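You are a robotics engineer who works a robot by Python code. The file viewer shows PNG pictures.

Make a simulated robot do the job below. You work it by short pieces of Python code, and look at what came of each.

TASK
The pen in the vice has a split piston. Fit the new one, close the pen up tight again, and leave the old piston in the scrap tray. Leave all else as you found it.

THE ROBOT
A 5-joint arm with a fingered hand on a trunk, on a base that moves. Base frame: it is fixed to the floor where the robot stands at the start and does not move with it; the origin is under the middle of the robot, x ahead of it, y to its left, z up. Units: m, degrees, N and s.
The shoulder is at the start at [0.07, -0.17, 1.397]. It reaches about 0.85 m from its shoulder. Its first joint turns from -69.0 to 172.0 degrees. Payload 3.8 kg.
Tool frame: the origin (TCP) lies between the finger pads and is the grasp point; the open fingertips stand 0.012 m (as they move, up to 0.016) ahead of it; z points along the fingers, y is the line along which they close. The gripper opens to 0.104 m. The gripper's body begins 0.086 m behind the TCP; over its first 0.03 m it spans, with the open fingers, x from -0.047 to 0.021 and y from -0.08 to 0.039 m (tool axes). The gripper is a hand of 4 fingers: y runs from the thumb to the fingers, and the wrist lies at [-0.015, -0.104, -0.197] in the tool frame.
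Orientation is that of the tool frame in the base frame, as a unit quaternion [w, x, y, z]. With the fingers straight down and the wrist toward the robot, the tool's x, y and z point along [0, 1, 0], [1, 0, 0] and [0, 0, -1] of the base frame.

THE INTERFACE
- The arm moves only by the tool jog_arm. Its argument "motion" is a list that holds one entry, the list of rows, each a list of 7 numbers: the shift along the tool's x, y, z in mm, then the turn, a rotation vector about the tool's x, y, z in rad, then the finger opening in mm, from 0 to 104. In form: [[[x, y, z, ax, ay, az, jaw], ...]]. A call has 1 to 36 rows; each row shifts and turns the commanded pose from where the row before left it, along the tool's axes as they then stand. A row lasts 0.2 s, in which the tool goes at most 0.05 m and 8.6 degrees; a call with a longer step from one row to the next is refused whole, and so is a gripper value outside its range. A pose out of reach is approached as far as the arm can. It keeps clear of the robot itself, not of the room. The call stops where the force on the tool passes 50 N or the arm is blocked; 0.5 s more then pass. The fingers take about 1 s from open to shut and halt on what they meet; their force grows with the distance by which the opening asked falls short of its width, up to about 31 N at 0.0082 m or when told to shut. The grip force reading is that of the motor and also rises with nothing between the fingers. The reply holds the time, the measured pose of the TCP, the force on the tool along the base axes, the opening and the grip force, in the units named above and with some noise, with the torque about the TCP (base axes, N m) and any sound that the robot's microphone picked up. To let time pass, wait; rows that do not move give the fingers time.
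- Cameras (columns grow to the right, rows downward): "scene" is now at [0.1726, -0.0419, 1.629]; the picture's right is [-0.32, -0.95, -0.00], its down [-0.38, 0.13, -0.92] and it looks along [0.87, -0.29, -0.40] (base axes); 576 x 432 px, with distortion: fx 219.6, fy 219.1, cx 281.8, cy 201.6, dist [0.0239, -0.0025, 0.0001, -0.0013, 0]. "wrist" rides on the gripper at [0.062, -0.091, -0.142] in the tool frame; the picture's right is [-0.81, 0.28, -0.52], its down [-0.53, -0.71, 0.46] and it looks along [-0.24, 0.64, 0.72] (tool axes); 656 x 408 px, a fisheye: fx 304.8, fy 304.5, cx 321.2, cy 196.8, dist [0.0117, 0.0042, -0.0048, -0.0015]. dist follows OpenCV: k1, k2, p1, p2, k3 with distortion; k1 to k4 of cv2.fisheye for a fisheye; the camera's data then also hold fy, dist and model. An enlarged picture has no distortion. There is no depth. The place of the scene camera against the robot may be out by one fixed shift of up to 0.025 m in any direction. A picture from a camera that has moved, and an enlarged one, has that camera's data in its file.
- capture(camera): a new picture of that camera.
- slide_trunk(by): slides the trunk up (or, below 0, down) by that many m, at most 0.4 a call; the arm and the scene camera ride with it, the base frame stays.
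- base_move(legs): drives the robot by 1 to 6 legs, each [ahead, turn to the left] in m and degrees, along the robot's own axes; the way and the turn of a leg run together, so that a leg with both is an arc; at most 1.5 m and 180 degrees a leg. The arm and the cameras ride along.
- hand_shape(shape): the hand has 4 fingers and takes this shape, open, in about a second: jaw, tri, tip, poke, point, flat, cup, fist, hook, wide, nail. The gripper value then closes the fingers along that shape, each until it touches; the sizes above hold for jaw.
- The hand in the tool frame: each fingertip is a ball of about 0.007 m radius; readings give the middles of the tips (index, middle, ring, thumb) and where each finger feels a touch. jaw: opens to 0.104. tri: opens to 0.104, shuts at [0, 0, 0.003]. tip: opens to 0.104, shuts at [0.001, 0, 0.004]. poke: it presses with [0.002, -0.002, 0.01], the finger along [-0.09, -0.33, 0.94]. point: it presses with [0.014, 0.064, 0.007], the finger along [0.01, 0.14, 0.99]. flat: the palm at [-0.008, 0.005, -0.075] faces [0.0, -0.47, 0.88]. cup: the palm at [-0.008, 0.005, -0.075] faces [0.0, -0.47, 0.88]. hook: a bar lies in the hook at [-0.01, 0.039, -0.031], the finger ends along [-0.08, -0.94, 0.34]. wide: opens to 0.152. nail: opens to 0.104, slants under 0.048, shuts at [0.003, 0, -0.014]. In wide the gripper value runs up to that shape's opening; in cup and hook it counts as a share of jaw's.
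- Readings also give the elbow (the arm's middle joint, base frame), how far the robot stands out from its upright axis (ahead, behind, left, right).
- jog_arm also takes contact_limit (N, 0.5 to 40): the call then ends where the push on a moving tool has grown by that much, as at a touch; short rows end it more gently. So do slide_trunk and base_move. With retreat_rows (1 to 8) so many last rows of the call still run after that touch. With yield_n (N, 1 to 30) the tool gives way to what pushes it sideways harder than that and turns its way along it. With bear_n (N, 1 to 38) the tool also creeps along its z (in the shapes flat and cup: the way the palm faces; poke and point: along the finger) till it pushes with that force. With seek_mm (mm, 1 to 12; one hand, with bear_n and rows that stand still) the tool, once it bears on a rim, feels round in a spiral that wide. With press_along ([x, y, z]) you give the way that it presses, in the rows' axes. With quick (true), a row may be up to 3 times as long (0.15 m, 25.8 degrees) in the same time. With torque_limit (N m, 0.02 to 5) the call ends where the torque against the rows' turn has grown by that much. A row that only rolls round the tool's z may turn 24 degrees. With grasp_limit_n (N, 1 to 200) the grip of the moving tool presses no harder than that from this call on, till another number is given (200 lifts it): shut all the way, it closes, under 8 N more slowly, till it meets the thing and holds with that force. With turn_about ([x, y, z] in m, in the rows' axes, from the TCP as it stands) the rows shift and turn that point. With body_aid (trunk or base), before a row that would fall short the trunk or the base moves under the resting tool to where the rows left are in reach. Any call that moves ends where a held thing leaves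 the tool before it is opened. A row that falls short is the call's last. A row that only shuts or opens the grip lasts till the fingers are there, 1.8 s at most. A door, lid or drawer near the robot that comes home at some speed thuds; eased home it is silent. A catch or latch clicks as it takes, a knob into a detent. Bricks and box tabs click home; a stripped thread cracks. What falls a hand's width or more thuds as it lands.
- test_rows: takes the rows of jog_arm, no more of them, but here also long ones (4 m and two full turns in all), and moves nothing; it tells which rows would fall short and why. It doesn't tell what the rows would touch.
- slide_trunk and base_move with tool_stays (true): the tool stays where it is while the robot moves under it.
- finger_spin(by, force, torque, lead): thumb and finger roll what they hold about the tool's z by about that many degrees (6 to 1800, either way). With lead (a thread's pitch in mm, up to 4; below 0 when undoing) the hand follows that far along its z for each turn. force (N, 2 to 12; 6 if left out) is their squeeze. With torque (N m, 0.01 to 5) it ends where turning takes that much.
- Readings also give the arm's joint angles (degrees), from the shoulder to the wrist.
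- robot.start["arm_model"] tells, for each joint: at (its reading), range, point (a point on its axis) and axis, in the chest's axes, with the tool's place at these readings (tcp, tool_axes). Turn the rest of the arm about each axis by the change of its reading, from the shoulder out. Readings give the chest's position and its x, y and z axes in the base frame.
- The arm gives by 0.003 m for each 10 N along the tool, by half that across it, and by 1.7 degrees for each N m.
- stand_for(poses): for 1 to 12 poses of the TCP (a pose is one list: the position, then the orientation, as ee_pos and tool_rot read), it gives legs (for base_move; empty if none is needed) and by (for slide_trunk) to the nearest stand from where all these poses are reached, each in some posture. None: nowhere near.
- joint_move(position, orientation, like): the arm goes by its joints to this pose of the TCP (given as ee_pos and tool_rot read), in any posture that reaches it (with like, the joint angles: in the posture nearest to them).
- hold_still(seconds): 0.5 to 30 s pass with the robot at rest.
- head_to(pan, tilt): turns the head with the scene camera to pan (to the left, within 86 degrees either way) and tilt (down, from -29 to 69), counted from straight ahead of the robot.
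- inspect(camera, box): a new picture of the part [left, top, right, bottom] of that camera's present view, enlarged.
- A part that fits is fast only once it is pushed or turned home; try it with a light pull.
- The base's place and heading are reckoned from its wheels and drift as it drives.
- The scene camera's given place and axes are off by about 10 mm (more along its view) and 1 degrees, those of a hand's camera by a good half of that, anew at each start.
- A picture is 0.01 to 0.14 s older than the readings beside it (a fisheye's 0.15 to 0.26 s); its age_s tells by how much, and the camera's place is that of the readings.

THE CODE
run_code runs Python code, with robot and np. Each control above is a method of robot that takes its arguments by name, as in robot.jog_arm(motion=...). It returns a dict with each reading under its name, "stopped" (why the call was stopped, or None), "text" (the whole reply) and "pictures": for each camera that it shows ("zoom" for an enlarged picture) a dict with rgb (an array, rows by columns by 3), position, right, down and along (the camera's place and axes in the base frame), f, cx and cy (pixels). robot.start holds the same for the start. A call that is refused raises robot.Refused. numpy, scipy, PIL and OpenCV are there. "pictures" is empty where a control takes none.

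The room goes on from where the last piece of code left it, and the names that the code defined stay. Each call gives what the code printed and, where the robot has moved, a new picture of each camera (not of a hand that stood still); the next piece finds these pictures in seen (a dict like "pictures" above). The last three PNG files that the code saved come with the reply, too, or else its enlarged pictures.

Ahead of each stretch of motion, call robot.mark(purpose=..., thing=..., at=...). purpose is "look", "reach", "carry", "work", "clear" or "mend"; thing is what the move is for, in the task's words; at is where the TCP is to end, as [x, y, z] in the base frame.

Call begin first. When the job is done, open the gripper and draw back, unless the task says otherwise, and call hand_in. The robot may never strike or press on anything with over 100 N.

Request:
begin()

```text
The code runs in /workdir/runs/start0.
clock: 0.0
ee_pos: [0.4611, -0.4071, 1.0279]
tool_rot: [0.0, 0.707, 0.707, 0.0]
force: [0.1, -0.1, -0.6]
wrist_torque: [0.01, 0.01, 0.0]
finger_gap: 0.1036
grasp_force: 0.0
shape: jaw
fingertips: [[0.0072, 0.0573, 0.003], [-0.0106, 0.0592, 0.0046], [-0.0277, 0.0595, -0.0004], [0.0006, -0.0591, 0.0012]]
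joint angles: [-53.0, 116.5, 0.0, 107.7, 0.0, -17.7, 116.5]
elbow: [0.2091, -0.4724, 1.4619]
trunk travel left (down, up): [-0.849, 0.091]
robot x, y, heading: [-0.0013, -0.0009, -0.1]
stands out: [0.537, 0.272, 0.309, 0.547]
chest position: [0.0006, -0.0011, 1.3969]
chest axes: [[1.0, 0.0, 0.0], [0.0, 1.0, 0.0003], [0.0, -0.0003, 1.0]]
head pan, tilt: [-18.7, 23.4]
at 0 s; pictures: scene, wrist
```

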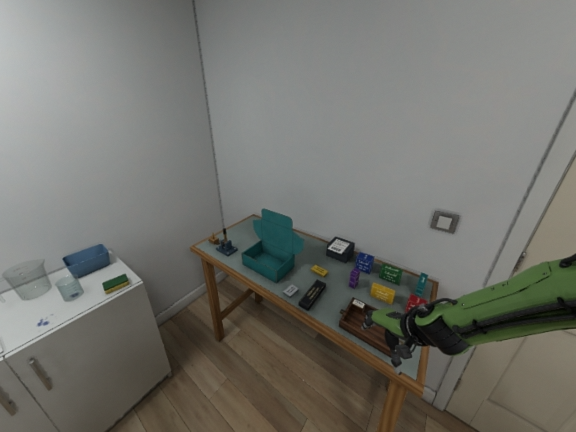

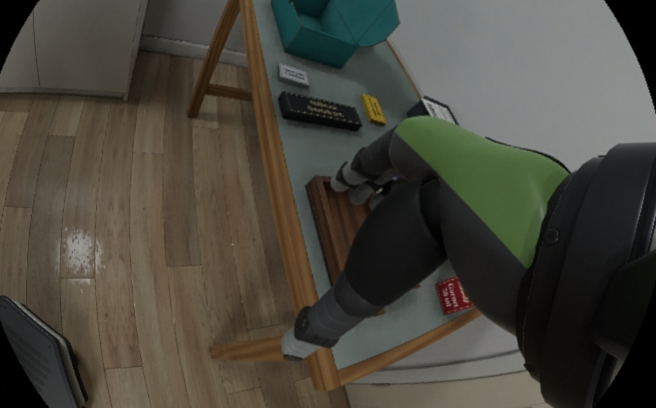

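```python
print(robot.start.keys())
for k,v in robot.start.items():
    if k not in('pictures','text'): print(k,v)
for c,p in robot.start['pictures'].items():
    print(c,{k:v for k,v in p.items() if k!='rgb'})
from PIL import Image
def save(p,name):
    Image.fromarray(p['rgb']).save(name)
r=robot.inspect(camera='scene',box=[180,200,290,283]); print(r['text']); save(r['pictures']['zoom'],'a.png')
r=robot.inspect(camera='scene',box=[270,220,450,370]); save(r['pictures']['zoom'],'b.png')
r=robot.inspect(camera='scene',box=[200,215,250,260]); save(r['pictures']['zoom'],'c.png')
```

```text
dict_keys(['stopped', 'text', 'clock', 'ee_pos', 'tool_rot', 'force', 'wrist_torque', 'finger_gap', 'grasp_force', 'shape', 'fingertips', 'joint angles', 'elbow', 'trunk travel left (down, up)', 'robot x, y, heading', 'stands out', 'chest position', 'chest axes', 'head pan, tilt', 'pictures', 'arm_model'])
stopped None
clock 0.0
ee_pos [0.4611, -0.4071, 1.0279]
tool_rot [0.0, 0.707, 0.707, 0.0]
force [0.1, -0.1, -0.6]
wrist_torque [0.01, 0.01, 0.0]
finger_gap 0.1036
grasp_force 0.0
shape jaw
fingertips [[0.0072, 0.0573, 0.003], [-0.0106, 0.0592, 0.0046], [-0.0277, 0.0595, -0.0004], [0.0006, -0.0591, 0.0012]]
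joint angles [-53.0, 116.5, 0.0, 107.7, 0.0, -17.7, 116.5]
elbow [0.2091, -0.4724, 1.4619]
trunk travel left (down, up) [-0.849, 0.091]
robot x, y, heading [-0.0013, -0.0009, -0.1]
stands out [0.537, 0.272, 0.309, 0.547]
chest position [0.0006, -0.0011, 1.3969]
chest axes [[1.0, 0.0, 0.0], [0.0, 1.0, 0.0003], [0.0, -0.0003, 1.0]]
head pan, tilt [-18.7, 23.4]
arm_model {'at': [-53.0, 116.51, 0.0, 107.66, 0.0, -17.66, 116.51], 'range': [[-66.0, 170.0], [-23.0, 147.0], [0.0, 0.0], [2.0, 144.0], [0.0, 0.0], [-115.0, 115.0], [-172.0, 172.0]], 'point': [[0.0699, -0.1, 0.0001], [0.0699, -0.1692, 0.0001], [0.1062, -0.2603, 0.0275], [0.2088, -0.473, 0.0677], [0.2665, -0.4737, -0.0083], [0.3562, -0.4214, -0.1707], [0.3893, -0.4214, -0.2146]], 'axis': [[0.0, -1.0, 0.0003], [-0.6019, 0.0002, 0.7986], [0.0, 0.0, 0.0], [0.7146, 0.4465, 0.5385], [0.0, 0.0, 0.0], [0.7146, 0.4465, 0.5385], [0.6019, -0.0001, -0.7986]], 'slides': [False, False, False, False, False, False, False], 'tcp': [0.4607, -0.4064, -0.3679], 'tool_axes': [[-0.0001, 1.0, -0.0002], [1.0, 0.0001, 0.0001], [0.0001, -0.0002, -1.0]]}
scene {'position': array([ 0.1726, -0.0419,  1.629 ]), 'right': array([-3.207e-01, -9.472e-01, -2.000e-04]), 'down': array([-0.3757,  0.1274, -0.9179]), 'along': array([ 0.8695, -0.2943, -0.3967]), 'f': 219.6, 'cx': 281.8, 'cy': 201.6, 'fy': 219.1, 'dist': array([ 0.0239, -0.0025,  0.0001, -0.0013,  0.    ]), 'model': 'radial', 'age_s': 0.083}
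wrist {'position': array([ 0.3698, -0.3453,  1.1704]), 'right': array([ 0.2744, -0.8097,  0.5188]), 'down': array([-0.7111, -0.5339, -0.4574]), 'along': array([ 0.6474, -0.2434, -0.7223]), 'f': 304.8, 'cx': 321.2, 'cy': 196.8, 'fy': 304.5, 'dist': array([ 0.0117,  0.0042, -0.0048, -0.0015]), 'model': 'fisheye', 'age_s': 0.196}
5.25 times; it has an f, cx and cy of its own
at 0 s; pictures: a.png, b.png, c.png
```

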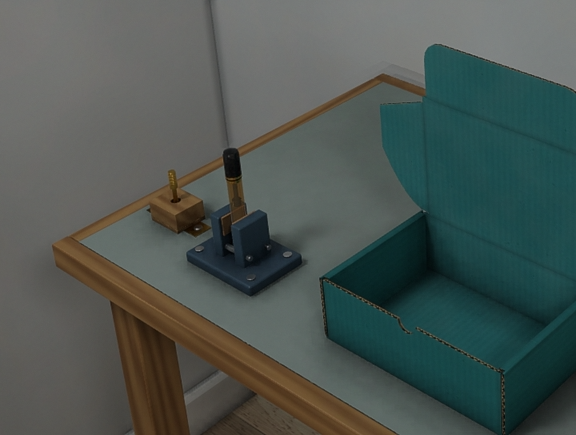

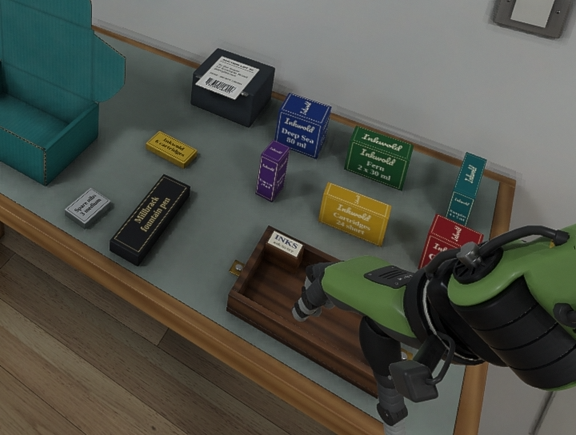

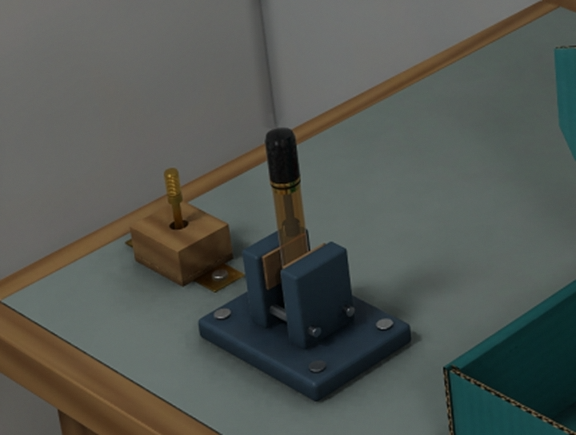

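```python
r=robot.inspect(camera='scene',box=[0,230,150,342]); save(r['pictures']['zoom'],'a.png')
r=robot.inspect(camera='scene',box=[330,285,426,357]); save(r['pictures']['zoom'],'b.png')
r=robot.inspect(camera='scene',box=[206,222,242,258]); save(r['pictures']['zoom'],'c.png')
```

```text
at 0 s; pictures: a.png, b.png, c.png
```

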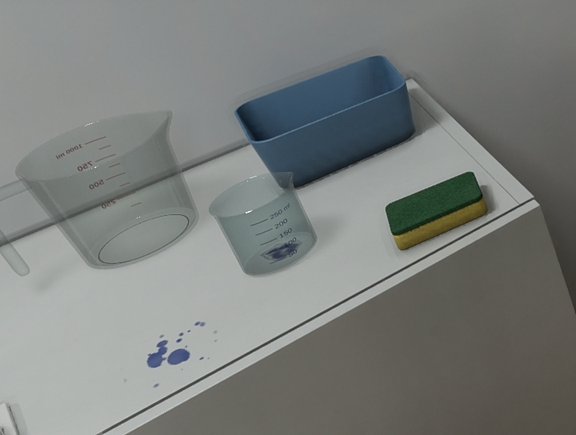

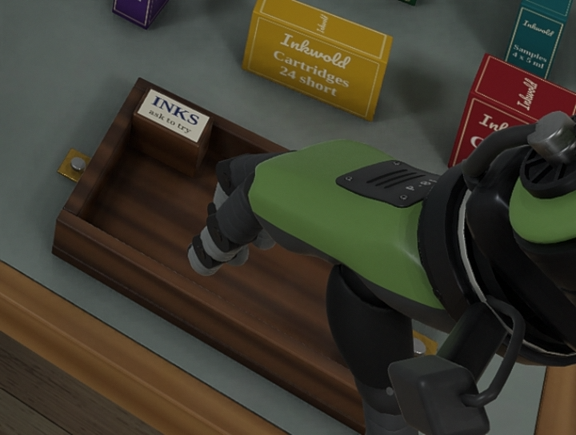

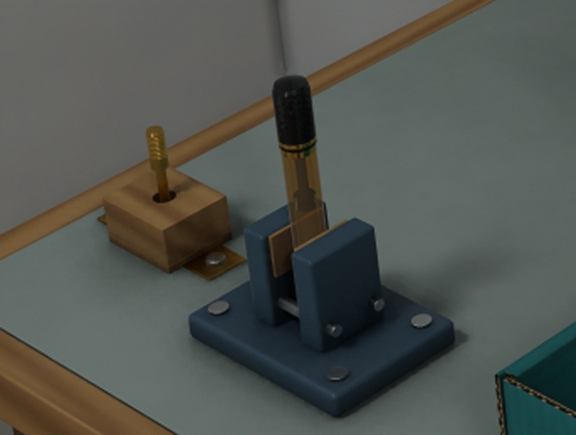

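```python
robot.mark(purpose='look',thing='scrap tray',at=robot.start['ee_pos'])
r=robot.head_to(pan=45,tilt=30); print(r['text'])
```

```text
clock: 1.7
ee_pos: [0.4611, -0.4071, 1.0279]
tool_rot: [0.0, 0.707, 0.707, 0.0]
force: [0.5, 0.2, 0.8]
wrist_torque: [0.0, -0.01, 0.01]
finger_gap: 0.1036
grasp_force: 0.0
shape: jaw
fingertips: [[0.0072, 0.0573, 0.003], [-0.0106, 0.0592, 0.0046], [-0.0277, 0.0595, -0.0004], [0.0006, -0.0591, 0.0012]]
joint angles: [-53.0, 116.5, 0.0, 107.7, 0.0, -17.7, 116.5]
elbow: [0.2091, -0.4724, 1.4619]
trunk travel left (down, up): [-0.849, 0.091]
robot x, y, heading: [-0.0013, -0.0009, -0.1]
stands out: [0.537, 0.272, 0.309, 0.547]
chest position: [0.0006, -0.0011, 1.3969]
chest axes: [[1.0, 0.0, 0.0], [0.0, 1.0, 0.0003], [0.0, -0.0003, 1.0]]
head pan, tilt: [44.9, 30.0]
at 2 s; pictures: scene, wrist
```

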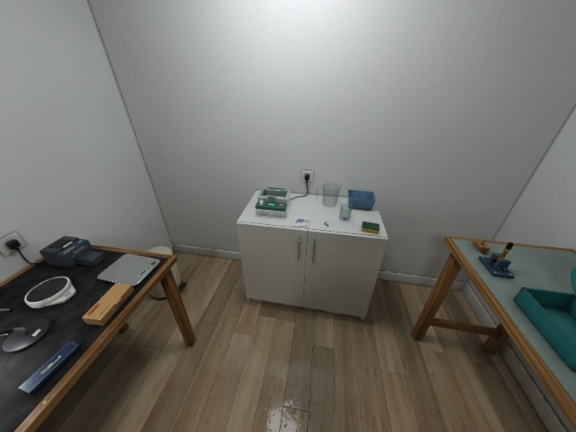

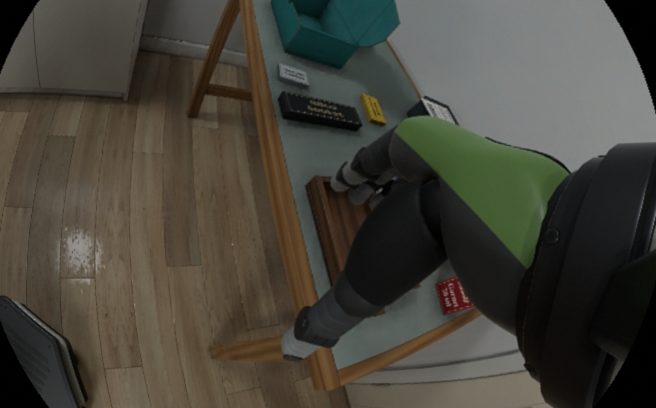

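```python
S1=seen['scene']
print({k:v for k,v in S1.items() if k!='rgb'})
r=robot.inspect(camera='scene',box=[230,165,395,260]); save(r['pictures']['zoom'],'a.png')
r=robot.inspect(camera='scene',box=[0,225,200,400]); save(r['pictures']['zoom'],'b.png')
r=robot.inspect(camera='scene',box=[450,215,546,287]); save(r['pictures']['zoom'],'c.png'); Z1=r['pictures']['zoom']
```

```text
{'position': array([0.1387, 0.0879, 1.6143]), 'right': array([ 7.058e-01, -7.084e-01, -2.000e-04]), 'down': array([-0.3542, -0.3526, -0.8661]), 'along': array([ 0.6135,  0.6114, -0.4998]), 'f': 219.6, 'cx': 281.8, 'cy': 201.6, 'fy': 219.1, 'dist': array([ 0.0239, -0.0025,  0.0001, -0.0013,  0.    ]), 'model': 'radial', 'age_s': 0.086}
at 2 s; pictures: a.png, b.png, c.png
```

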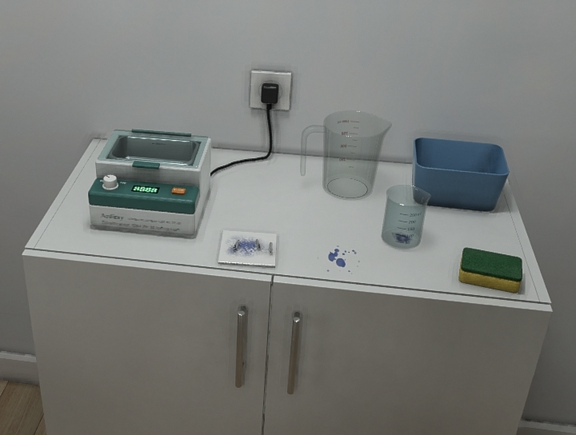

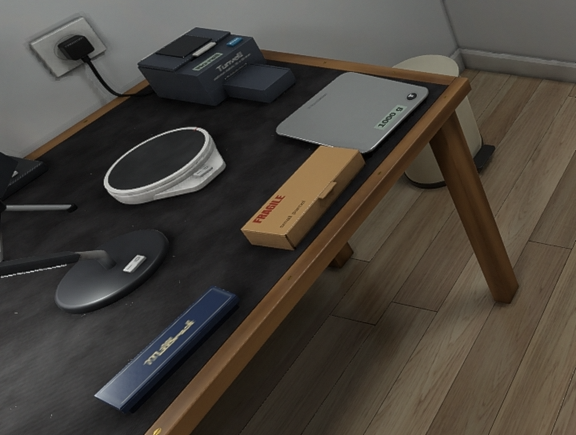

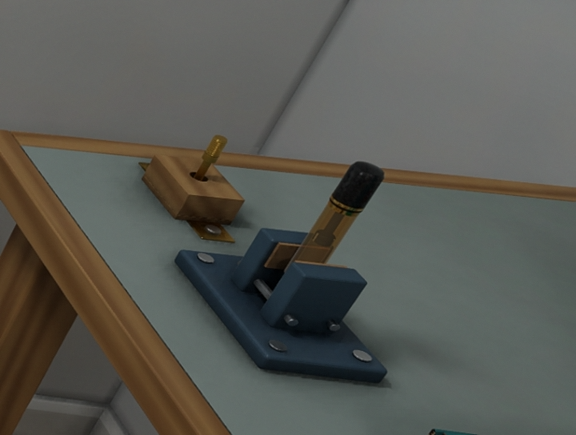

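```python
import cv2
from scipy.spatial.transform import Rotation as R
def ray(p,u,v):
    f=p['f']; fy=p.get('fy',f)
    K=np.array([[f,0,p['cx']],[0,fy,p['cy']],[0,0,1.]])
    m=p.get('model')
    pt=np.array([[[u,v]]],float)
    if m=='fisheye': x,y=cv2.fisheye.undistortPoints(pt,K,np.array(p['dist'],float))[0,0]
    elif m=='radial': x,y=cv2.undistortPoints(pt,K,np.array(p['dist'],float))[0,0]
    else: x,y=(u-p['cx'])/f,(v-p['cy'])/fy
    d=np.array(p['right'])*x+np.array(p['down'])*y+np.array(p['along'])
    return np.array(p['position'],float),d/np.linalg.norm(d)
def proj(p,X):
    X=np.atleast_2d(np.array(X,float))-p['position']
    c=np.stack([X@p['right'],X@p['down'],X@p['along']],1)
    f=p['f']; fy=p.get('fy',f)
    K=np.array([[f,0,p['cx']],[0,fy,p['cy']],[0,0,1.]])
    m=p.get('model')
    if m=='fisheye': o=cv2.fisheye.projectPoints(c[None],np.zeros(3),np.zeros(3),K,np.array(p['dist'],float))[0][0]
    elif m=='radial': o=cv2.projectPoints(c,np.zeros(3),np.zeros(3),K,np.array(p['dist'],float))[0][:,0]
    else: o=np.stack([f*c[:,0]/c[:,2]+p['cx'],fy*c[:,1]/c[:,2]+p['cy']],1)
    return o
def tri(*rays):
    A=np.zeros((3,3));b=np.zeros(3)
    for o,d in rays:
        M=np.eye(3)-np.outer(d,d);A+=M;b+=M@o
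    X=np.linalg.solve(A,b)
    return X,[float(np.linalg.norm(np.cross(X-o,d))) for o,d in rays]
def onz(p,u,v,z):
    o,d=ray(p,u,v); return o+d*(z-o[2])/d[2]
np.set_printoptions(precision=4,suppress=True)
S0=robot.start['pictures']['scene'];W0=robot.start['pictures']['wrist']
print({k:v for k,v in Z1.items() if k!='rgb'})
print('cap top',tri(ray(S0,224.3,228.6),ray(Z1,368,165)))
print('table corner',tri(ray(S0,190.5,247),ray(S1,444,237)))
print('table near right corner',tri(ray(S0,423,392),ray(W0,320,385)))
print('nib box',tri(ray(S0,291,289),ray(W0,294,73)))
print('yellow box',tri(ray(S0,319.5,269.5),ray(W0,374,108)))
print('pen case',tri(ray(S0,313,292),ray(W0,322,108)))
for z in (0.72,0.76,0.8):
    print(z,[onz(S0,*uv,z) for uv in [(190.5,247),(253,214),(438,283),(423,392),(226,249),(213,241)]])
```

```text
{'position': array([0.1387, 0.0879, 1.6143]), 'right': array([ 0.7058, -0.7084, -0.0002]), 'down': array([-0.3542, -0.3526, -0.8661]), 'along': array([ 0.6135,  0.6114, -0.4998]), 'f': 1341.0, 'cx': -1007.0, 'cy': -80.0, 'age_s': 0.086}
cap top (array([ 1.2899, -0.0777,  1.0102]), [0.008118167308452004, 0.008118167308452216])
table corner (array([1.4605, 0.1313, 0.8207]), [0.006685238588263096, 0.006685238588263139])
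table near right corner (array([ 0.4122, -0.5593,  0.8302]), [0.01282985608060269, 0.012829856080602584])
nib box (array([ 0.8684, -0.317 ,  0.8696]), [0.008629981672327574, 0.008629981672327631])
yellow box (array([ 0.9456, -0.4965,  0.8681]), [0.010415045313457374, 0.010415045313457424])
pen case (array([ 0.8103, -0.3955,  0.881 ]), [0.010233504595456014, 0.010233504595455922])
0.72 [array([1.6077, 0.1492, 0.72  ]), array([ 1.9767, -0.3722,  0.72  ]), array([ 0.7996, -1.1742,  0.72  ]), array([ 0.4413, -0.6467,  0.72  ]), array([ 1.5022, -0.0833,  0.72  ]), array([ 1.6344, -0.0031,  0.72  ])]
0.76 [array([1.5445, 0.1408, 0.76  ]), array([ 1.8973, -0.3577,  0.76  ]), array([ 0.772 , -1.1244,  0.76  ]), array([ 0.4295, -0.6201,  0.76  ]), array([ 1.4437, -0.0815,  0.76  ]), array([ 1.5701, -0.0048,  0.76  ])]
0.8 [array([1.4814, 0.1323, 0.8   ]), array([ 1.8179, -0.3431,  0.8   ]), array([ 0.7444, -1.0745,  0.8   ]), array([ 0.4176, -0.5935,  0.8   ]), array([ 1.3852, -0.0797,  0.8   ]), array([ 1.5057, -0.0065,  0.8   ])]
at 2 s; pictures: none, as the robot has not moved
```

```python
r=robot.head_to(pan=86,tilt=35)
S2=robot.capture(camera='scene')['pictures']['scene']
save(S2,'a.png')
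```

```text
at 3 s; pictures: scene, wrist, a.png
```

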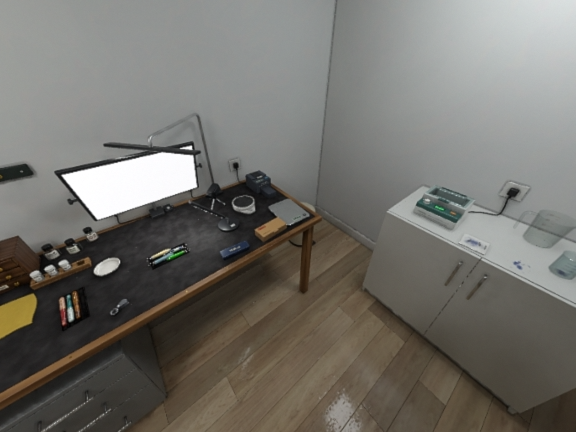

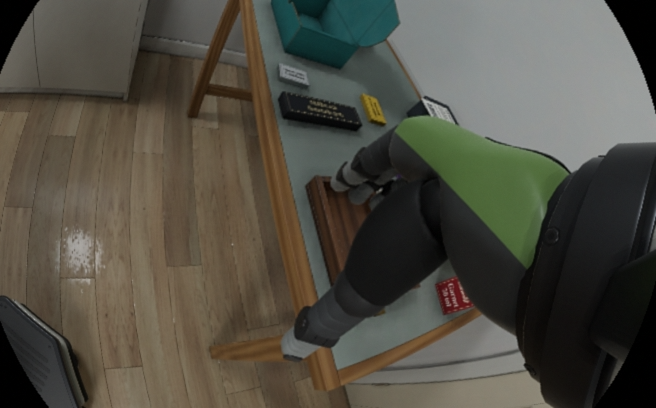

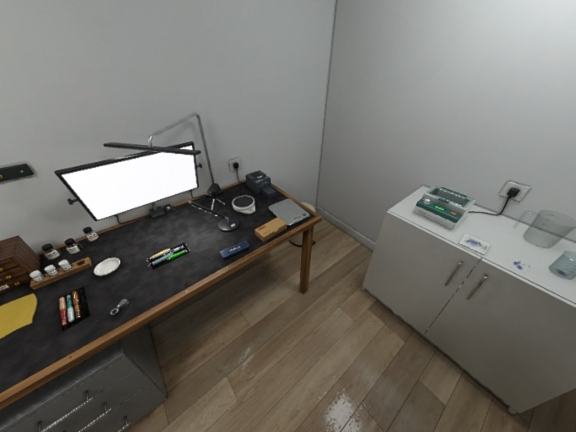

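```python
r=robot.inspect(camera='scene',box=[0,220,150,345]); save(r['pictures']['zoom'],'a.png')
r=robot.inspect(camera='scene',box=[80,225,200,315]); save(r['pictures']['zoom'],'b.png')
r=robot.inspect(camera='scene',box=[180,160,330,270]); save(r['pictures']['zoom'],'c.png')
```

```text
at 3 s; pictures: a.png, b.png, c.png
```

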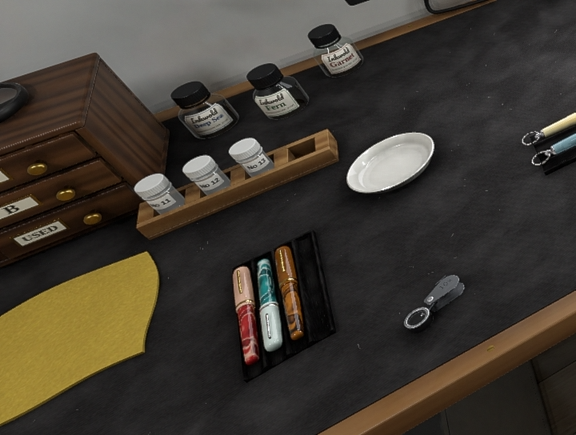

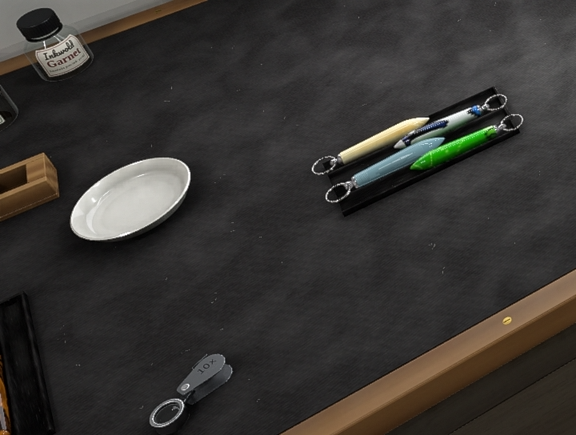

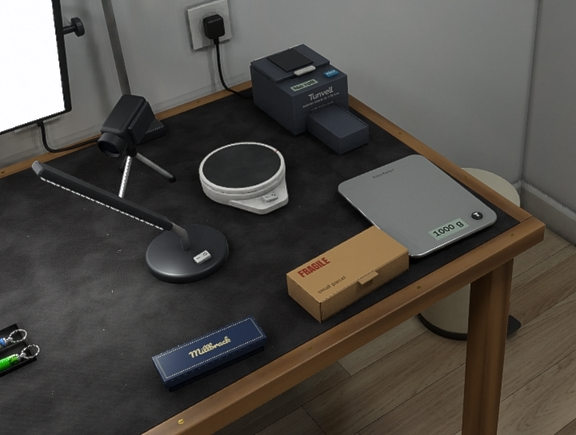

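```python
print('cabinet feet',onz(S1,365,320,0),onz(S1,247,301,0))
print('table legs',onz(S1,417,339,0),onz(S1,490,353,0),onz(S0,218,341,0),onz(S0,258,302,0))
print('desk leg',onz(S1,190,345,0),onz(S2,303,292,0))
for z in (0.83,0.85):
    print(z,[onz(S0,*uv,z) for uv in [(190.5,247),(253,214),(438,283),(423,392),(226,250),(213,243)]])
    print('teal',[onz(S0,*uv,z) for uv in [(242.5,264),(276,282),(293,268)]])
AM=robot.start['arm_model']
def fk(q):
    q=np.array(q,float)
    Rm=np.eye(3);t=np.zeros(3)
    pts=[]
    for i in range(7):
        a=np.array(AM['axis'][i]);p=np.array(AM['point'][i])
        pts.append(Rm@p+t)
        if np.linalg.norm(a)<.5: continue
        Ri=R.from_rotvec(a/np.linalg.norm(a)*np.radians(q[i]-AM['at'][i])).as_matrix()
        t=t+Rm@(p-Ri@p); Rm=Rm@Ri
    return Rm@np.array(AM['tcp'])+t, Rm@np.array(AM['tool_axes']).T, pts
from scipy.optimize import least_squares
act=[0,1,3,5,6]
lo=np.array([AM['range'][i][0] for i in act]);hi=np.array([AM['range'][i][1] for i in act])
def Rdown(yaw):
    return R.from_euler('z',yaw,degrees=True).as_matrix()@np.array([[0,1,0],[1,0,0],[0,0,-1.]]).T
def ik_xy(xy,Rt,q0=None):
    q0=np.array(AM['at'] if q0 is None else q0,float)
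    def f(x):
        q=q0.copy();q[act]=x
        p,Rm,_=fk(q)
        return np.r_[(p[:2]-xy)*5,R.from_matrix(Rm@Rt.T).as_rotvec()]
    s=least_squares(f,np.clip(q0[act],lo+.1,hi-.1),bounds=(lo,hi),x_scale=57)
    q=q0.copy();q[act]=s.x
    return q,fk(q)[0][2],np.linalg.norm(s.fun)
for yaw in (-20,0,20,40,60):
    print('yaw',yaw)
    for x in (0.4,0.5,0.6):
        s=''
        for y in (-0.4,-0.3,-0.2,-0.1,0,0.1):
            q,z,e=ik_xy(np.array([x,y]),Rdown(yaw))
            s+=(' %6.3f'%z if e<1e-3 else '   --- ')
        print(x,s)
```

```text
cabinet feet [ 1.2932  0.3494 -0.    ] [0.7601 1.11   0.    ]
table legs [1.4231 0.0306 0.    ] [ 1.6711 -0.3334  0.    ] [1.3856 0.0538 0.    ] [ 1.6373 -0.3106  0.    ]
desk leg [0.283  1.1178 0.    ] [0.2996 1.1324 0.    ]
0.83 [array([1.434, 0.126, 0.83 ]), array([ 1.7583, -0.3322,  0.83  ]), array([ 0.7237, -1.0372,  0.83  ]), array([ 0.4088, -0.5735,  0.83  ]), array([ 1.3309, -0.0773,  0.83  ]), array([ 1.4339, -0.0067,  0.83  ])]
teal [array([ 1.1695, -0.1505,  0.83  ]), array([ 0.9804, -0.2851,  0.83  ]), array([ 1.0489, -0.4022,  0.83  ])]
0.85 [array([1.4024, 0.1218, 0.85  ]), array([ 1.7186, -0.325 ,  0.85  ]), array([ 0.7099, -1.0122,  0.85  ]), array([ 0.4029, -0.5602,  0.85  ]), array([ 1.3019, -0.0764,  0.85  ]), array([ 1.4023, -0.0076,  0.85  ])]
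teal [array([ 1.1445, -0.1477,  0.85  ]), array([ 0.9602, -0.279 ,  0.85  ]), array([ 1.027 , -0.3932,  0.85  ])]
yaw -20
0.4  -0.404   ---    ---    ---    ---    --- 
0.5    ---    ---    ---    ---    ---    --- 
0.6    ---    ---    ---    ---    ---    --- 
yaw 0
0.4  -0.404 -0.351   ---    ---    ---    --- 
0.5  -0.342 -0.321   ---    ---    ---    --- 
0.6  -0.265   ---    ---    ---    ---    --- 
yaw 20
0.4  -0.405 -0.358 -0.259   ---    ---    --- 
0.5  -0.314 -0.276   ---    ---    ---    --- 
0.6  -0.152   ---    ---    ---    ---    --- 
yaw 40
0.4  -0.395 -0.359 -0.256   ---    ---    --- 
0.5  -0.279 -0.237   ---    ---    ---    --- 
0.6    ---    ---    ---    ---    ---    --- 
yaw 60
0.4  -0.377 -0.349 -0.237   ---    ---    --- 
0.5  -0.222 -0.150   ---    ---    ---    --- 
0.6    ---    ---    ---    ---    ---    ---
at 3 s; pictures: none, as the robot has not moved
```

```python
rng=np.random.default_rng(0)
def ik_all(xy,Rt,n=8):
    out=[]
    for k in range(n):
        q0=np.array(AM['at'],float)
        if k: q0[act]=lo+(hi-lo)*rng.random(5)
        q,z,e=ik_xy(np.array(xy),Rt,q0)
        if e<1e-3 and not any(np.abs(q-o[0]).max()<2 for o in out): out.append((q,z))
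    return out
for yaw in (-20,0,20,45):
    print('yaw',yaw)
    for x in (0.35,0.45,0.55):
        for y in (-0.55,-0.45,-0.35,-0.25,-0.15):
            o=ik_all([x,y],Rdown(yaw),5)
            print('  ',x,y,[(np.round(q[act]).astype(int).tolist(),round(z,3)) for q,z in o])
```

```text
yaw -20
   0.35 -0.55 [([-54, 89, 92, -14, 105], np.float64(-0.457))]
   0.35 -0.45 [([-55, 91, 112, -34, 107], np.float64(-0.443))]
   0.35 -0.35 [([-59, 108, 133, -56, 124], np.float64(-0.389))]
   0.35 -0.25 []
   0.35 -0.15 []
   0.45 -0.55 [([-59, 111, 87, -10, 128], np.float64(-0.395))]
   0.45 -0.45 [([-61, 119, 104, -28, 136], np.float64(-0.401))]
   0.45 -0.35 []
   0.45 -0.25 []
   0.45 -0.15 []
   0.55 -0.55 [([-64, 128, 72, 3, 145], np.float64(-0.337))]
   0.55 -0.45 []
   0.55 -0.35 []
   0.55 -0.25 []
   0.55 -0.15 []
yaw 0
   0.35 -0.55 [([-53, 88, 85, 5, 88], np.float64(-0.452))]
   0.35 -0.45 [([-53, 87, 105, -15, 87], np.float64(-0.455))]
   0.35 -0.35 [([-53, 93, 126, -36, 93], np.float64(-0.41))]
   0.35 -0.25 []
   0.35 -0.15 []
   0.45 -0.55 [([-53, 106, 81, 9, 106], np.float64(-0.372))]
   0.45 -0.45 [([-53, 110, 101, -11, 110], np.float64(-0.382))]
   0.45 -0.35 [([-53, 122, 118, -28, 122], np.float64(-0.357))]
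   0.45 -0.25 [([-53, 147, 131, -41, 147], np.float64(-0.318))]
   0.45 -0.15 []
   0.55 -0.55 [([-53, 123, 68, 22, 123], np.float64(-0.267))]
   0.55 -0.45 [([-53, 128, 88, 2, 128], np.float64(-0.305)), ([127, 29, 19, -109, -29], np.float64(0.204))]
   0.55 -0.35 [([-53, 140, 103, -13, 140], np.float64(-0.305))]
   0.55 -0.25 []
   0.55 -0.15 []
yaw 20
   0.35 -0.55 [([-54, 92, 77, 25, 76], np.float64(-0.432))]
   0.35 -0.45 [([-55, 91, 98, 4, 75], np.float64(-0.45))]
   0.35 -0.35 [([-54, 94, 118, -16, 78], np.float64(-0.424))]
   0.35 -0.25 [([-50, 111, 141, -38, 95], np.float64(-0.344))]
   0.35 -0.15 []
   0.45 -0.55 [([-51, 107, 73, 29, 91], np.float64(-0.34)), ([138, 44, 4, -111, -58], np.float64(0.153))]
   0.45 -0.45 [([-51, 109, 94, 9, 93], np.float64(-0.368))]
   0.45 -0.35 [([-49, 117, 113, -9, 101], np.float64(-0.348))]
   0.45 -0.25 [([-43, 135, 129, -22, 120], np.float64(-0.282))]
   0.45 -0.15 []
   0.55 -0.55 [([-46, 125, 55, 49, 110], np.float64(-0.167))]
   0.55 -0.45 [([-46, 126, 82, 23, 111], np.float64(-0.247))]
   0.55 -0.35 [([-43, 135, 99, 8, 120], np.float64(-0.24))]
   0.55 -0.25 []
   0.55 -0.15 []
yaw 45
   0.35 -0.55 [([-57, 99, 68, 47, 62], np.float64(-0.393))]
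   0.35 -0.45 [([-58, 99, 90, 26, 61], np.float64(-0.43))]
   0.35 -0.35 [([-56, 102, 110, 6, 65], np.float64(-0.421))]
   0.35 -0.25 [([-51, 112, 131, -13, 75], np.float64(-0.362))]
   0.35 -0.15 []
   0.45 -0.55 [([-51, 113, 61, 57, 77], np.float64(-0.276))]
   0.45 -0.45 [([-50, 113, 84, 33, 77], np.float64(-0.336))]
   0.45 -0.35 [([-47, 118, 104, 15, 83], np.float64(-0.329))]
   0.45 -0.25 [([-38, 131, 121, 4, 98], np.float64(-0.258))]
   0.45 -0.15 []
   0.55 -0.55 []
   0.55 -0.45 []
   0.55 -0.35 [([-29, 139, 83, 47, 108], np.float64(-0.084))]
   0.55 -0.25 []
   0.55 -0.15 []
at 3 s; pictures: none, as the robot has not moved
```

```python
for rows in ([[0,0,20,0,0,0,104]]*8, [[0,0,-20,0,0,0,104]]*6, [[0,20,0,0,0,0,104]]*7, [[0,-20,0,0,0,0,104]]*7,[[20,0,0,0,0,0,104]]*7,[[0,0,0,0,0,0.2,104]]*7):
    t=robot.test_rows(motion=[rows]); print(rows[0],t['text'],'\n')
```

```text
[0, 0, 20, 0, 0, 0, 104] would fall short: row 1, 2, 3, 4, 5, 6, 7, 8 (row 1: the arm can't take that pose from this posture; short by 0.019 m and 0.0 degrees; no clear posture reaches the last pose from here; with body_aid the robot looks for a place from which the rows are in reach)
fingertips at the last pose, as now bent (base frame): [[0.519, -0.401, 0.865], [0.52, -0.418, 0.864], [0.52, -0.435, 0.868], [0.402, -0.407, 0.866]] 

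[0, 0, -20, 0, 0, 0, 104] would fall short: row 1, 2, 3, 4, 5, 6 (row 1: the arm can't take that pose from this posture; short by 0.02 m and 0.0 degrees; no clear posture reaches the last pose from here; with body_aid the robot looks for a place from which the rows are in reach)
fingertips at the last pose, as now bent (base frame): [[0.519, -0.401, 1.145], [0.52, -0.418, 1.144], [0.52, -0.435, 1.148], [0.402, -0.407, 1.146]] 

[0, 20, 0, 0, 0, 0, 104] would fall short: row 1, 2, 3, 4, 5, 6, 7 (row 1: the arm can't take that pose from this posture; short by 0.017 m and 0.0 degrees; the last pose is in reach with the trunk moved by -0.1 m; with body_aid the robot looks for a place from which the rows are in reach)
fingertips at the last pose, as now bent (base frame): [[0.659, -0.401, 1.025], [0.66, -0.418, 1.024], [0.66, -0.435, 1.028], [0.542, -0.407, 1.026]] 

[0, -20, 0, 0, 0, 0, 104] would fall short: row 1, 2, 3, 4, 5, 6, 7 (row 1: the arm can't take that pose from this posture; short by 0.018 m and 0.0 degrees; no clear posture reaches the last pose from here; with body_aid the robot looks for a place from which the rows are in reach)
fingertips at the last pose, as now bent (base frame): [[0.379, -0.401, 1.025], [0.38, -0.418, 1.024], [0.38, -0.435, 1.028], [0.262, -0.407, 1.026]] 

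[20, 0, 0, 0, 0, 0, 104] would fall short: row 1, 2, 3, 4, 5, 6, 7 (row 1: the arm can't take that pose from this posture; short by 0.01 m and 0.0 degrees; the last pose is in reach with the trunk moved by -0.05 m; with body_aid the robot looks for a place from which the rows are in reach)
fingertips at the last pose, as now bent (base frame): [[0.519, -0.261, 1.025], [0.52, -0.278, 1.024], [0.52, -0.295, 1.028], [0.402, -0.267, 1.026]] 

[0, 0, 0, 0, 0, 0.2, 104] would fall short: row 1, 2, 3, 4, 5, 6, 7 (row 1: the arm can't take that pose from this posture; short by 0.001 m and 9.0 degrees; no clear posture reaches the last pose from here; it does with the tool turned by [3.0, -15.0, 0.0] degrees about the base axes; with body_aid the robot looks for a place from which the rows are in reach)
fingertips at the last pose, as now bent (base frame): [[0.476, -0.463, 1.025], [0.46, -0.467, 1.024], [0.443, -0.47, 1.028], [0.451, -0.349, 1.026]]
at 3 s; pictures: scene, wrist
```

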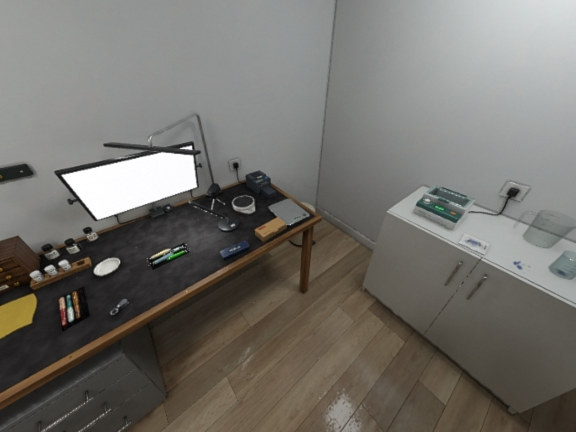

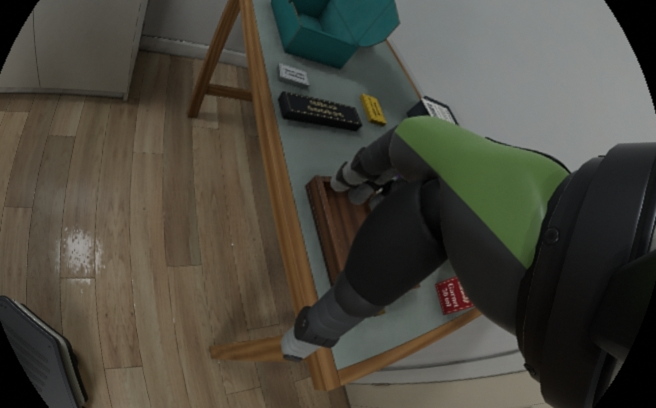

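```python
for dz in (1,2,3,5,10,-2,-5):
    t=robot.test_rows(motion=[[[0,0,dz,0,0,0,104]]]); print(dz,t['text'].split('\n')[0])
def rows_from_q(qs,jaw):
    rows=[]
    for i,(qa,qb) in enumerate(zip(qs[:-1],qs[1:])):
        pa,Ra,_=fk(qa);pb,Rb,_=fk(qb)
        j=jaw if np.isscalar(jaw) else jaw[i]
        rows.append([*(Ra.T@(pb-pa)*1000),*R.from_matrix(Ra.T@Rb).as_rotvec(),float(j)])
    return [[float(x) for x in r] for r in rows]
q0=np.array(robot.start['joint angles'])
qs=[q0]
for i in range(1,8):
    qs.append(ik_xy(fk(q0)[0][:2]+np.array([0.015*i,0]),Rdown(3*i),qs[-1])[0])
rows=rows_from_q(qs,104); print(np.array(rows))
t=robot.test_rows(motion=[rows]); print(t['text']); print(t.keys())
t=robot.stand_for(poses=[[1.30,-0.077,1.0,*R.from_matrix(Rdown(30)).as_quat()[[3,0,1,2]].tolist()]]); print(t['text'])
```

```text
1 every row is in reach
2 every row is in reach
3 every row is in reach
5 would fall short: row 1 (row 1: the arm can't take that pose from this posture; short by 0.004 m and 0.0 degrees; no clear posture reaches the last pose from here; it does with the tool turned by [11.0, 11.0, 0.0] degrees about the base axes; with body_aid the robot looks for a place from which the rows are in reach)
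10 would fall short: row 1 (row 1: the arm can't take that pose from this posture; short by 0.009 m and 0.0 degrees; no clear posture reaches the last pose from here; with body_aid the robot looks for a place from which the rows are in reach)
-2 every row is in reach
-5 would fall short: row 1 (row 1: the arm can't take that pose from this posture; short by 0.004 m and 0.0 degrees; no clear posture reaches the last pose from here; with body_aid the robot looks for a place from which the rows are in reach)
[[ -0.0039  15.0012 -12.2304   0.0001   0.0002  -0.0523 104.    ]
 [ -0.785   14.9794 -14.1081   0.      -0.      -0.0524 104.    ]
 [ -1.5679  14.9178 -16.3281   0.      -0.      -0.0524 104.    ]
 [ -2.3465  14.8153 -19.0423   0.      -0.      -0.0524 104.    ]
 [ -3.1187  14.6722 -22.4908  -0.       0.      -0.0524 104.    ]
 [ -3.8823  14.4889 -27.1339  -0.      -0.      -0.0524 104.    ]
 [ -4.6353  14.2658 -34.0027  -0.      -0.      -0.0524 104.    ]]
every row is in reach
fingertips at the last pose, as now bent (base frame): [[0.618, -0.38, 1.171], [0.625, -0.396, 1.17], [0.631, -0.412, 1.174], [0.511, -0.428, 1.172]]
dict_keys(['stopped', 'text', 'every row is in reach', 'fingertips at the last pose, as now bent (base frame)', 'pictures'])
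legs: [[0.6, 0.0], [0.0, 30.0]]
by: -0.1
at 3 s; pictures: scene, wrist
```

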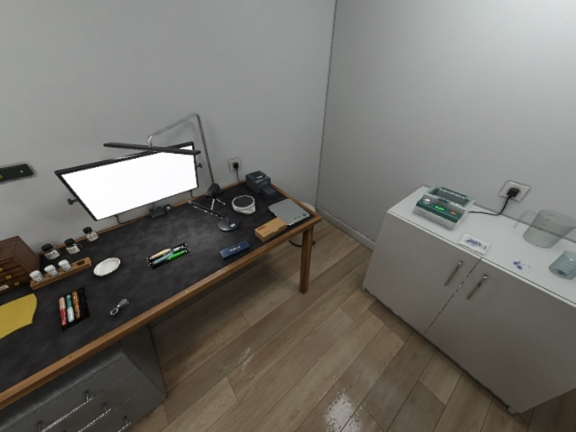

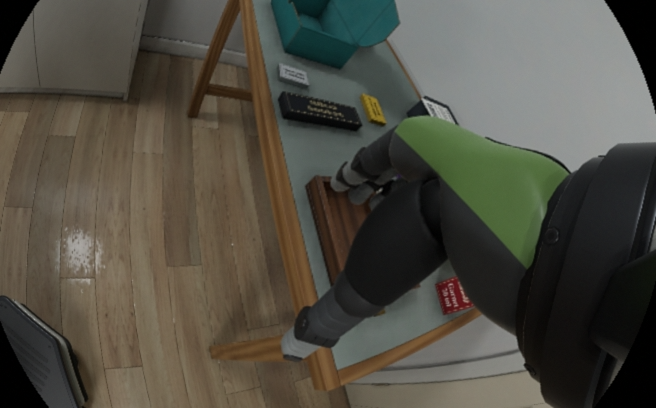

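```python
last=None
def show(r,keys=('stopped','clock','ee_pos','tool_rot','force','wrist_torque','finger_gap','grasp_force','fingertips','joint angles','robot x, y, heading','chest position','trunk travel left (down, up)')):
    global last
    last=r
    print(r['text'])
robot.mark(purpose='reach',thing='pen in the vice',at=[1.15,-0.16,1.108])
r=robot.head_to(pan=-42,tilt=50)
r=robot.slide_trunk(by=0.08)
r=robot.base_move(legs=[[0.60,17.7]]); show(r)
```

```text
clock: 10.8
ee_pos: [1.1445, -0.1555, 1.1077]
tool_rot: [0.0, 0.588, 0.809, 0.0]
force: [0.4, -0.2, 0.4]
wrist_torque: [0.03, -0.01, 0.01]
finger_gap: 0.1036
grasp_force: 0.1
shape: jaw
fingertips: [[0.0072, 0.0573, 0.003], [-0.0106, 0.0592, 0.0046], [-0.0277, 0.0595, -0.0004], [0.0006, -0.0591, 0.0012]]
joint angles: [-53.0, 116.5, 0.0, 107.7, 0.0, -17.7, 116.5]
elbow: [0.9234, -0.2967, 1.5442]
trunk travel left (down, up): [-0.929, 0.011]
robot x, y, heading: [0.579, 0.0895, 18.3]
stands out: [0.538, 0.272, 0.309, 0.547]
chest position: [0.5804, 0.0896, 1.4767]
chest axes: [[0.9512, 0.3086, -0.0008], [-0.3086, 0.9512, 0.0003], [0.0009, 0.0, 1.0]]
head pan, tilt: [-42.1, 50.1]
at 11 s; pictures: scene, wrist
```

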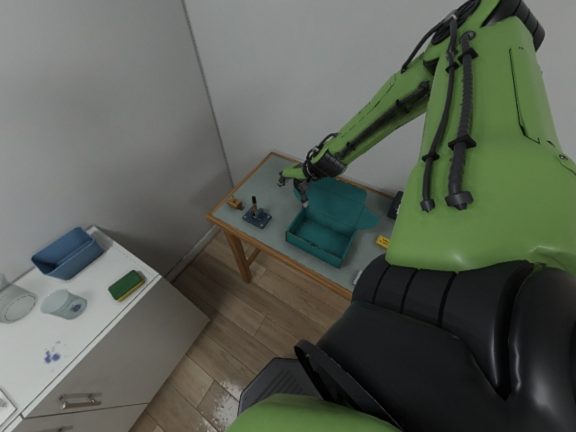

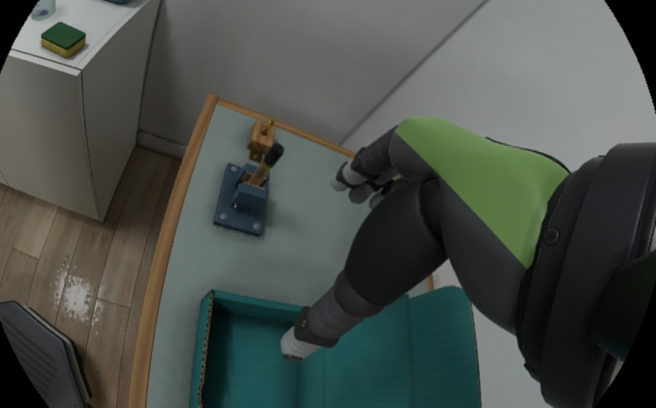

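```python
S3=seen['scene'];W3=seen['wrist']
r=robot.inspect(camera='scene',box=[200,145,400,295]); save(r['pictures']['zoom'],'a.png'); Z3w=r['pictures']['zoom']
r=robot.inspect(camera='scene',box=[220,185,280,230]); save(r['pictures']['zoom'],'b.png'); Z3=r['pictures']['zoom']
r=robot.inspect(camera='wrist',box=[190,105,330,245]); save(r['pictures']['zoom'],'c.png'); ZW3=r['pictures']['zoom']
print({k:v for k,v in ZW3.items() if k!='rgb'},ZW3['rgb'].shape)
```

```text
{'position': array([ 1.0361, -0.124 ,  1.2498]), 'right': array([ 0.5109, -0.6855,  0.5185]), 'down': array([-0.5142, -0.7272, -0.4548]), 'along': array([ 0.6889, -0.0342, -0.7241]), 'f': 1304.0, 'cx': 616.8, 'cy': 433.0, 'age_s': 0.227} (656, 656, 3)
at 11 s; pictures: a.png, b.png, c.png
```

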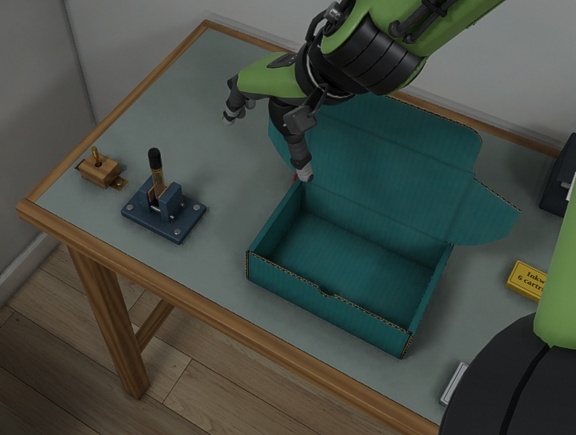

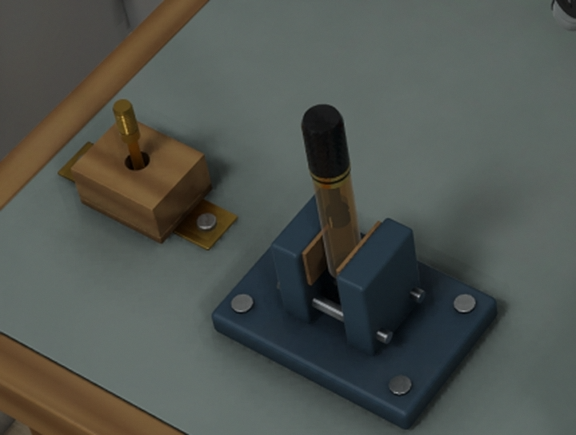

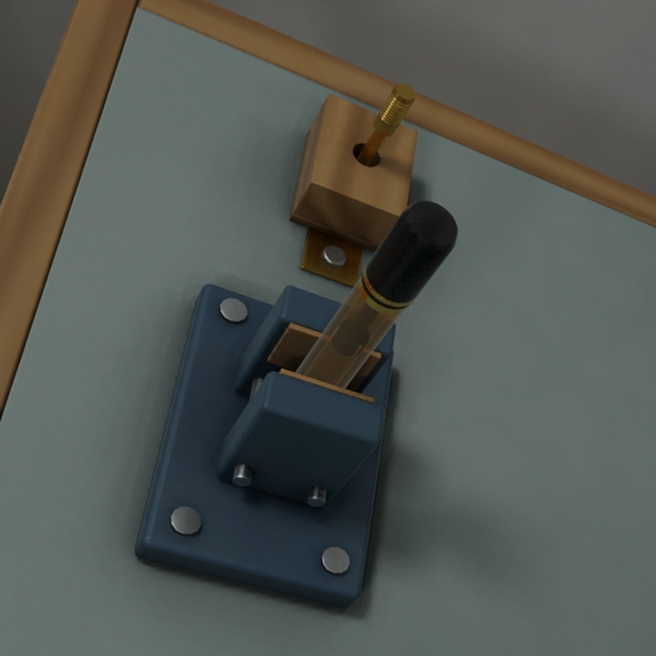

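```python
r=robot.inspect(camera='scene',box=[280,180,330,225]); save(r['pictures']['zoom'],'a.png'); Za=r['pictures']['zoom']
r=robot.inspect(camera='wrist',box=[260,220,480,400]); save(r['pictures']['zoom'],'b.png')
print('cap top',tri(ray(Z3,322,115),ray(ZW3,432,220)))
print('piston top',tri(ray(Z3,122,105),ray(ZW3,403,92)))
print('block hole',tri(ray(Z3,137,160),ray(ZW3,367,154)))
print('block screw',tri(ray(Z3,206,221),ray(ZW3,333,256)))
print('vice screw1',tri(ray(Z3,241,302),ray(ZW3,233,309)))
print('vice screw2',tri(ray(Z3,400,384),ray(ZW3,185,520)))
print('vice screw3',tri(ray(Z3,464,303),ray(ZW3,335,560)))
print('red',onz(Z3w,293,180,0.85),onz(Z3w,293,180,0.87))
```

```text
cap top (array([ 1.2718, -0.0644,  1.0127]), [0.004436685355768368, 0.004436685355768096])
piston top (array([1.3848, 0.0002, 0.9309]), [0.004895183221764783, 0.004895183221764944])
block hole (array([ 1.3832, -0.0004,  0.8955]), [0.003656831124761708, 0.003656831124761979])
block screw (array([ 1.3502, -0.0212,  0.8783]), [0.0029360198918623346, 0.0029360198918621113])
vice screw1 (array([ 1.293 , -0.0209,  0.8883]), [0.0017697629300999207, 0.001769762930100216])
vice screw2 (array([ 1.2217, -0.0689,  0.8945]), [0.0005559348908848928, 0.0005559348908849422])
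vice screw3 (array([ 1.2417, -0.1073,  0.9067]), [0.0003157085072696335, 0.0003157085072699065])
red [ 1.2673 -0.2828  0.85  ] [ 1.2538 -0.2742  0.87  ]
at 11 s; pictures: a.png, b.png
```

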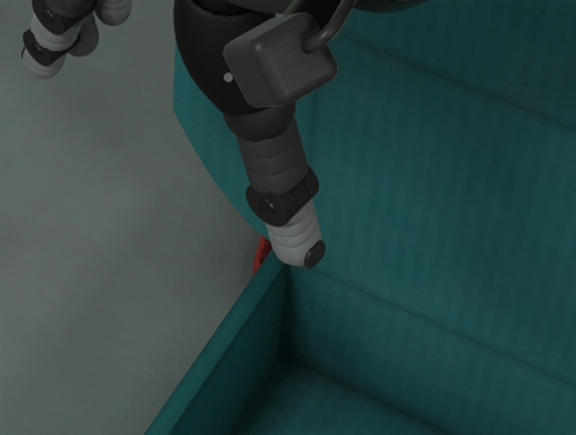

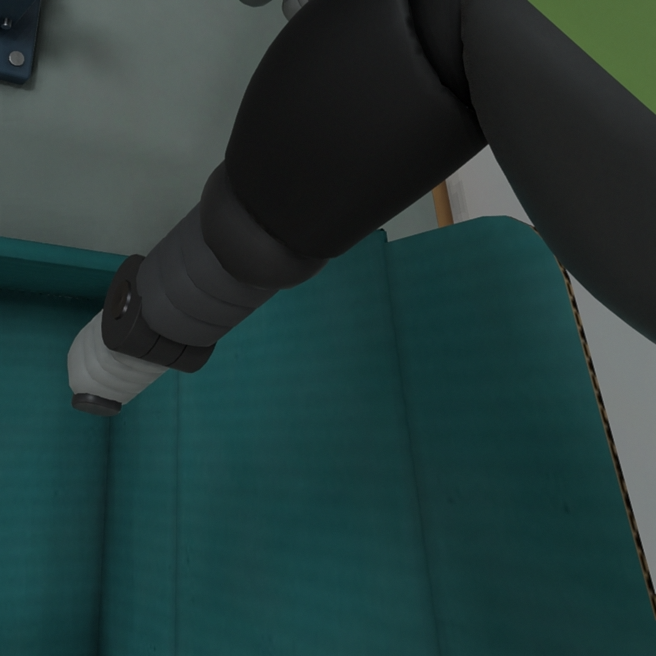

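```python
robot.mark(purpose='reach',thing='end cap of the pen',at=[1.30,-0.04,1.108])
r=robot.hand_shape(shape='tip')
W3b=robot.capture(camera='wrist')['pictures']['wrist']; r3b=r
r=robot.base_move(legs=[[0.135,6.0]]); show(r)
```

```text
clock: 13.7
ee_pos: [1.291, -0.045, 1.1095]
tool_rot: [-0.001, 0.544, 0.839, 0.001]
force: [-0.8, -0.1, 0.2]
wrist_torque: [-0.02, 0.01, -0.01]
finger_gap: 0.1039
grasp_force: 0.0
shape: tip
fingertips: [[0.0004, 0.0577, 0.0016], [-0.0087, -0.0033, -0.0472], [-0.0255, -0.007, -0.055], [0.0003, -0.0601, 0.0018]]
joint angles: [-52.9, 116.4, 0.0, 107.8, 0.0, -17.7, 116.4]
elbow: [1.0885, -0.2073, 1.5443]
trunk travel left (down, up): [-0.929, 0.011]
robot x, y, heading: [0.706, 0.1361, 24.2]
stands out: [0.528, 0.272, 0.309, 0.548]
chest position: [0.7041, 0.1367, 1.4762]
chest axes: [[0.9128, 0.4083, 0.0006], [-0.4083, 0.9128, 0.0004], [-0.0004, -0.0007, 1.0]]
head pan, tilt: [-42.1, 50.1]
at 14 s; pictures: scene, wrist
```

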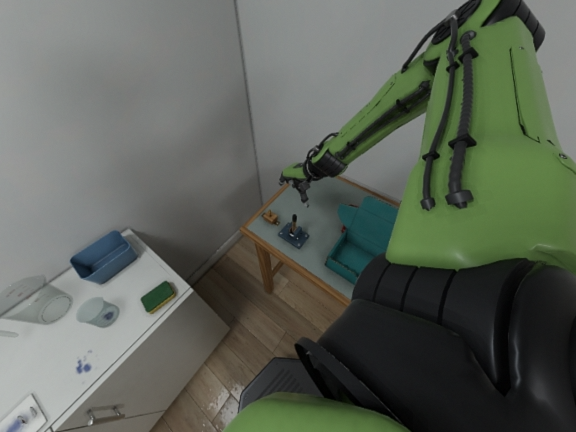

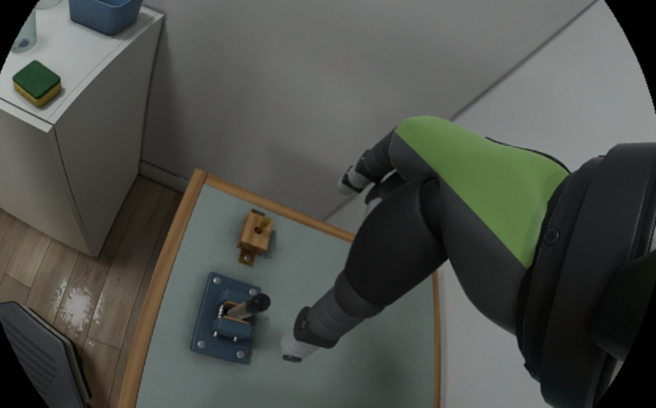

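```python
S4=seen['scene'];W4=seen['wrist'];r4=last
r=robot.inspect(camera='scene',box=[310,170,406,280]); save(r['pictures']['zoom'],'a.png'); Z4b=r['pictures']['zoom']
r=robot.inspect(camera='scene',box=[255,165,345,255]); save(r['pictures']['zoom'],'b.png'); Z4=r['pictures']['zoom']
r=robot.inspect(camera='wrist',box=[160,200,330,370]); save(r['pictures']['zoom'],'c.png'); ZW4=r['pictures']['zoom']
```

```text
at 14 s; pictures: a.png, b.png, c.png
```

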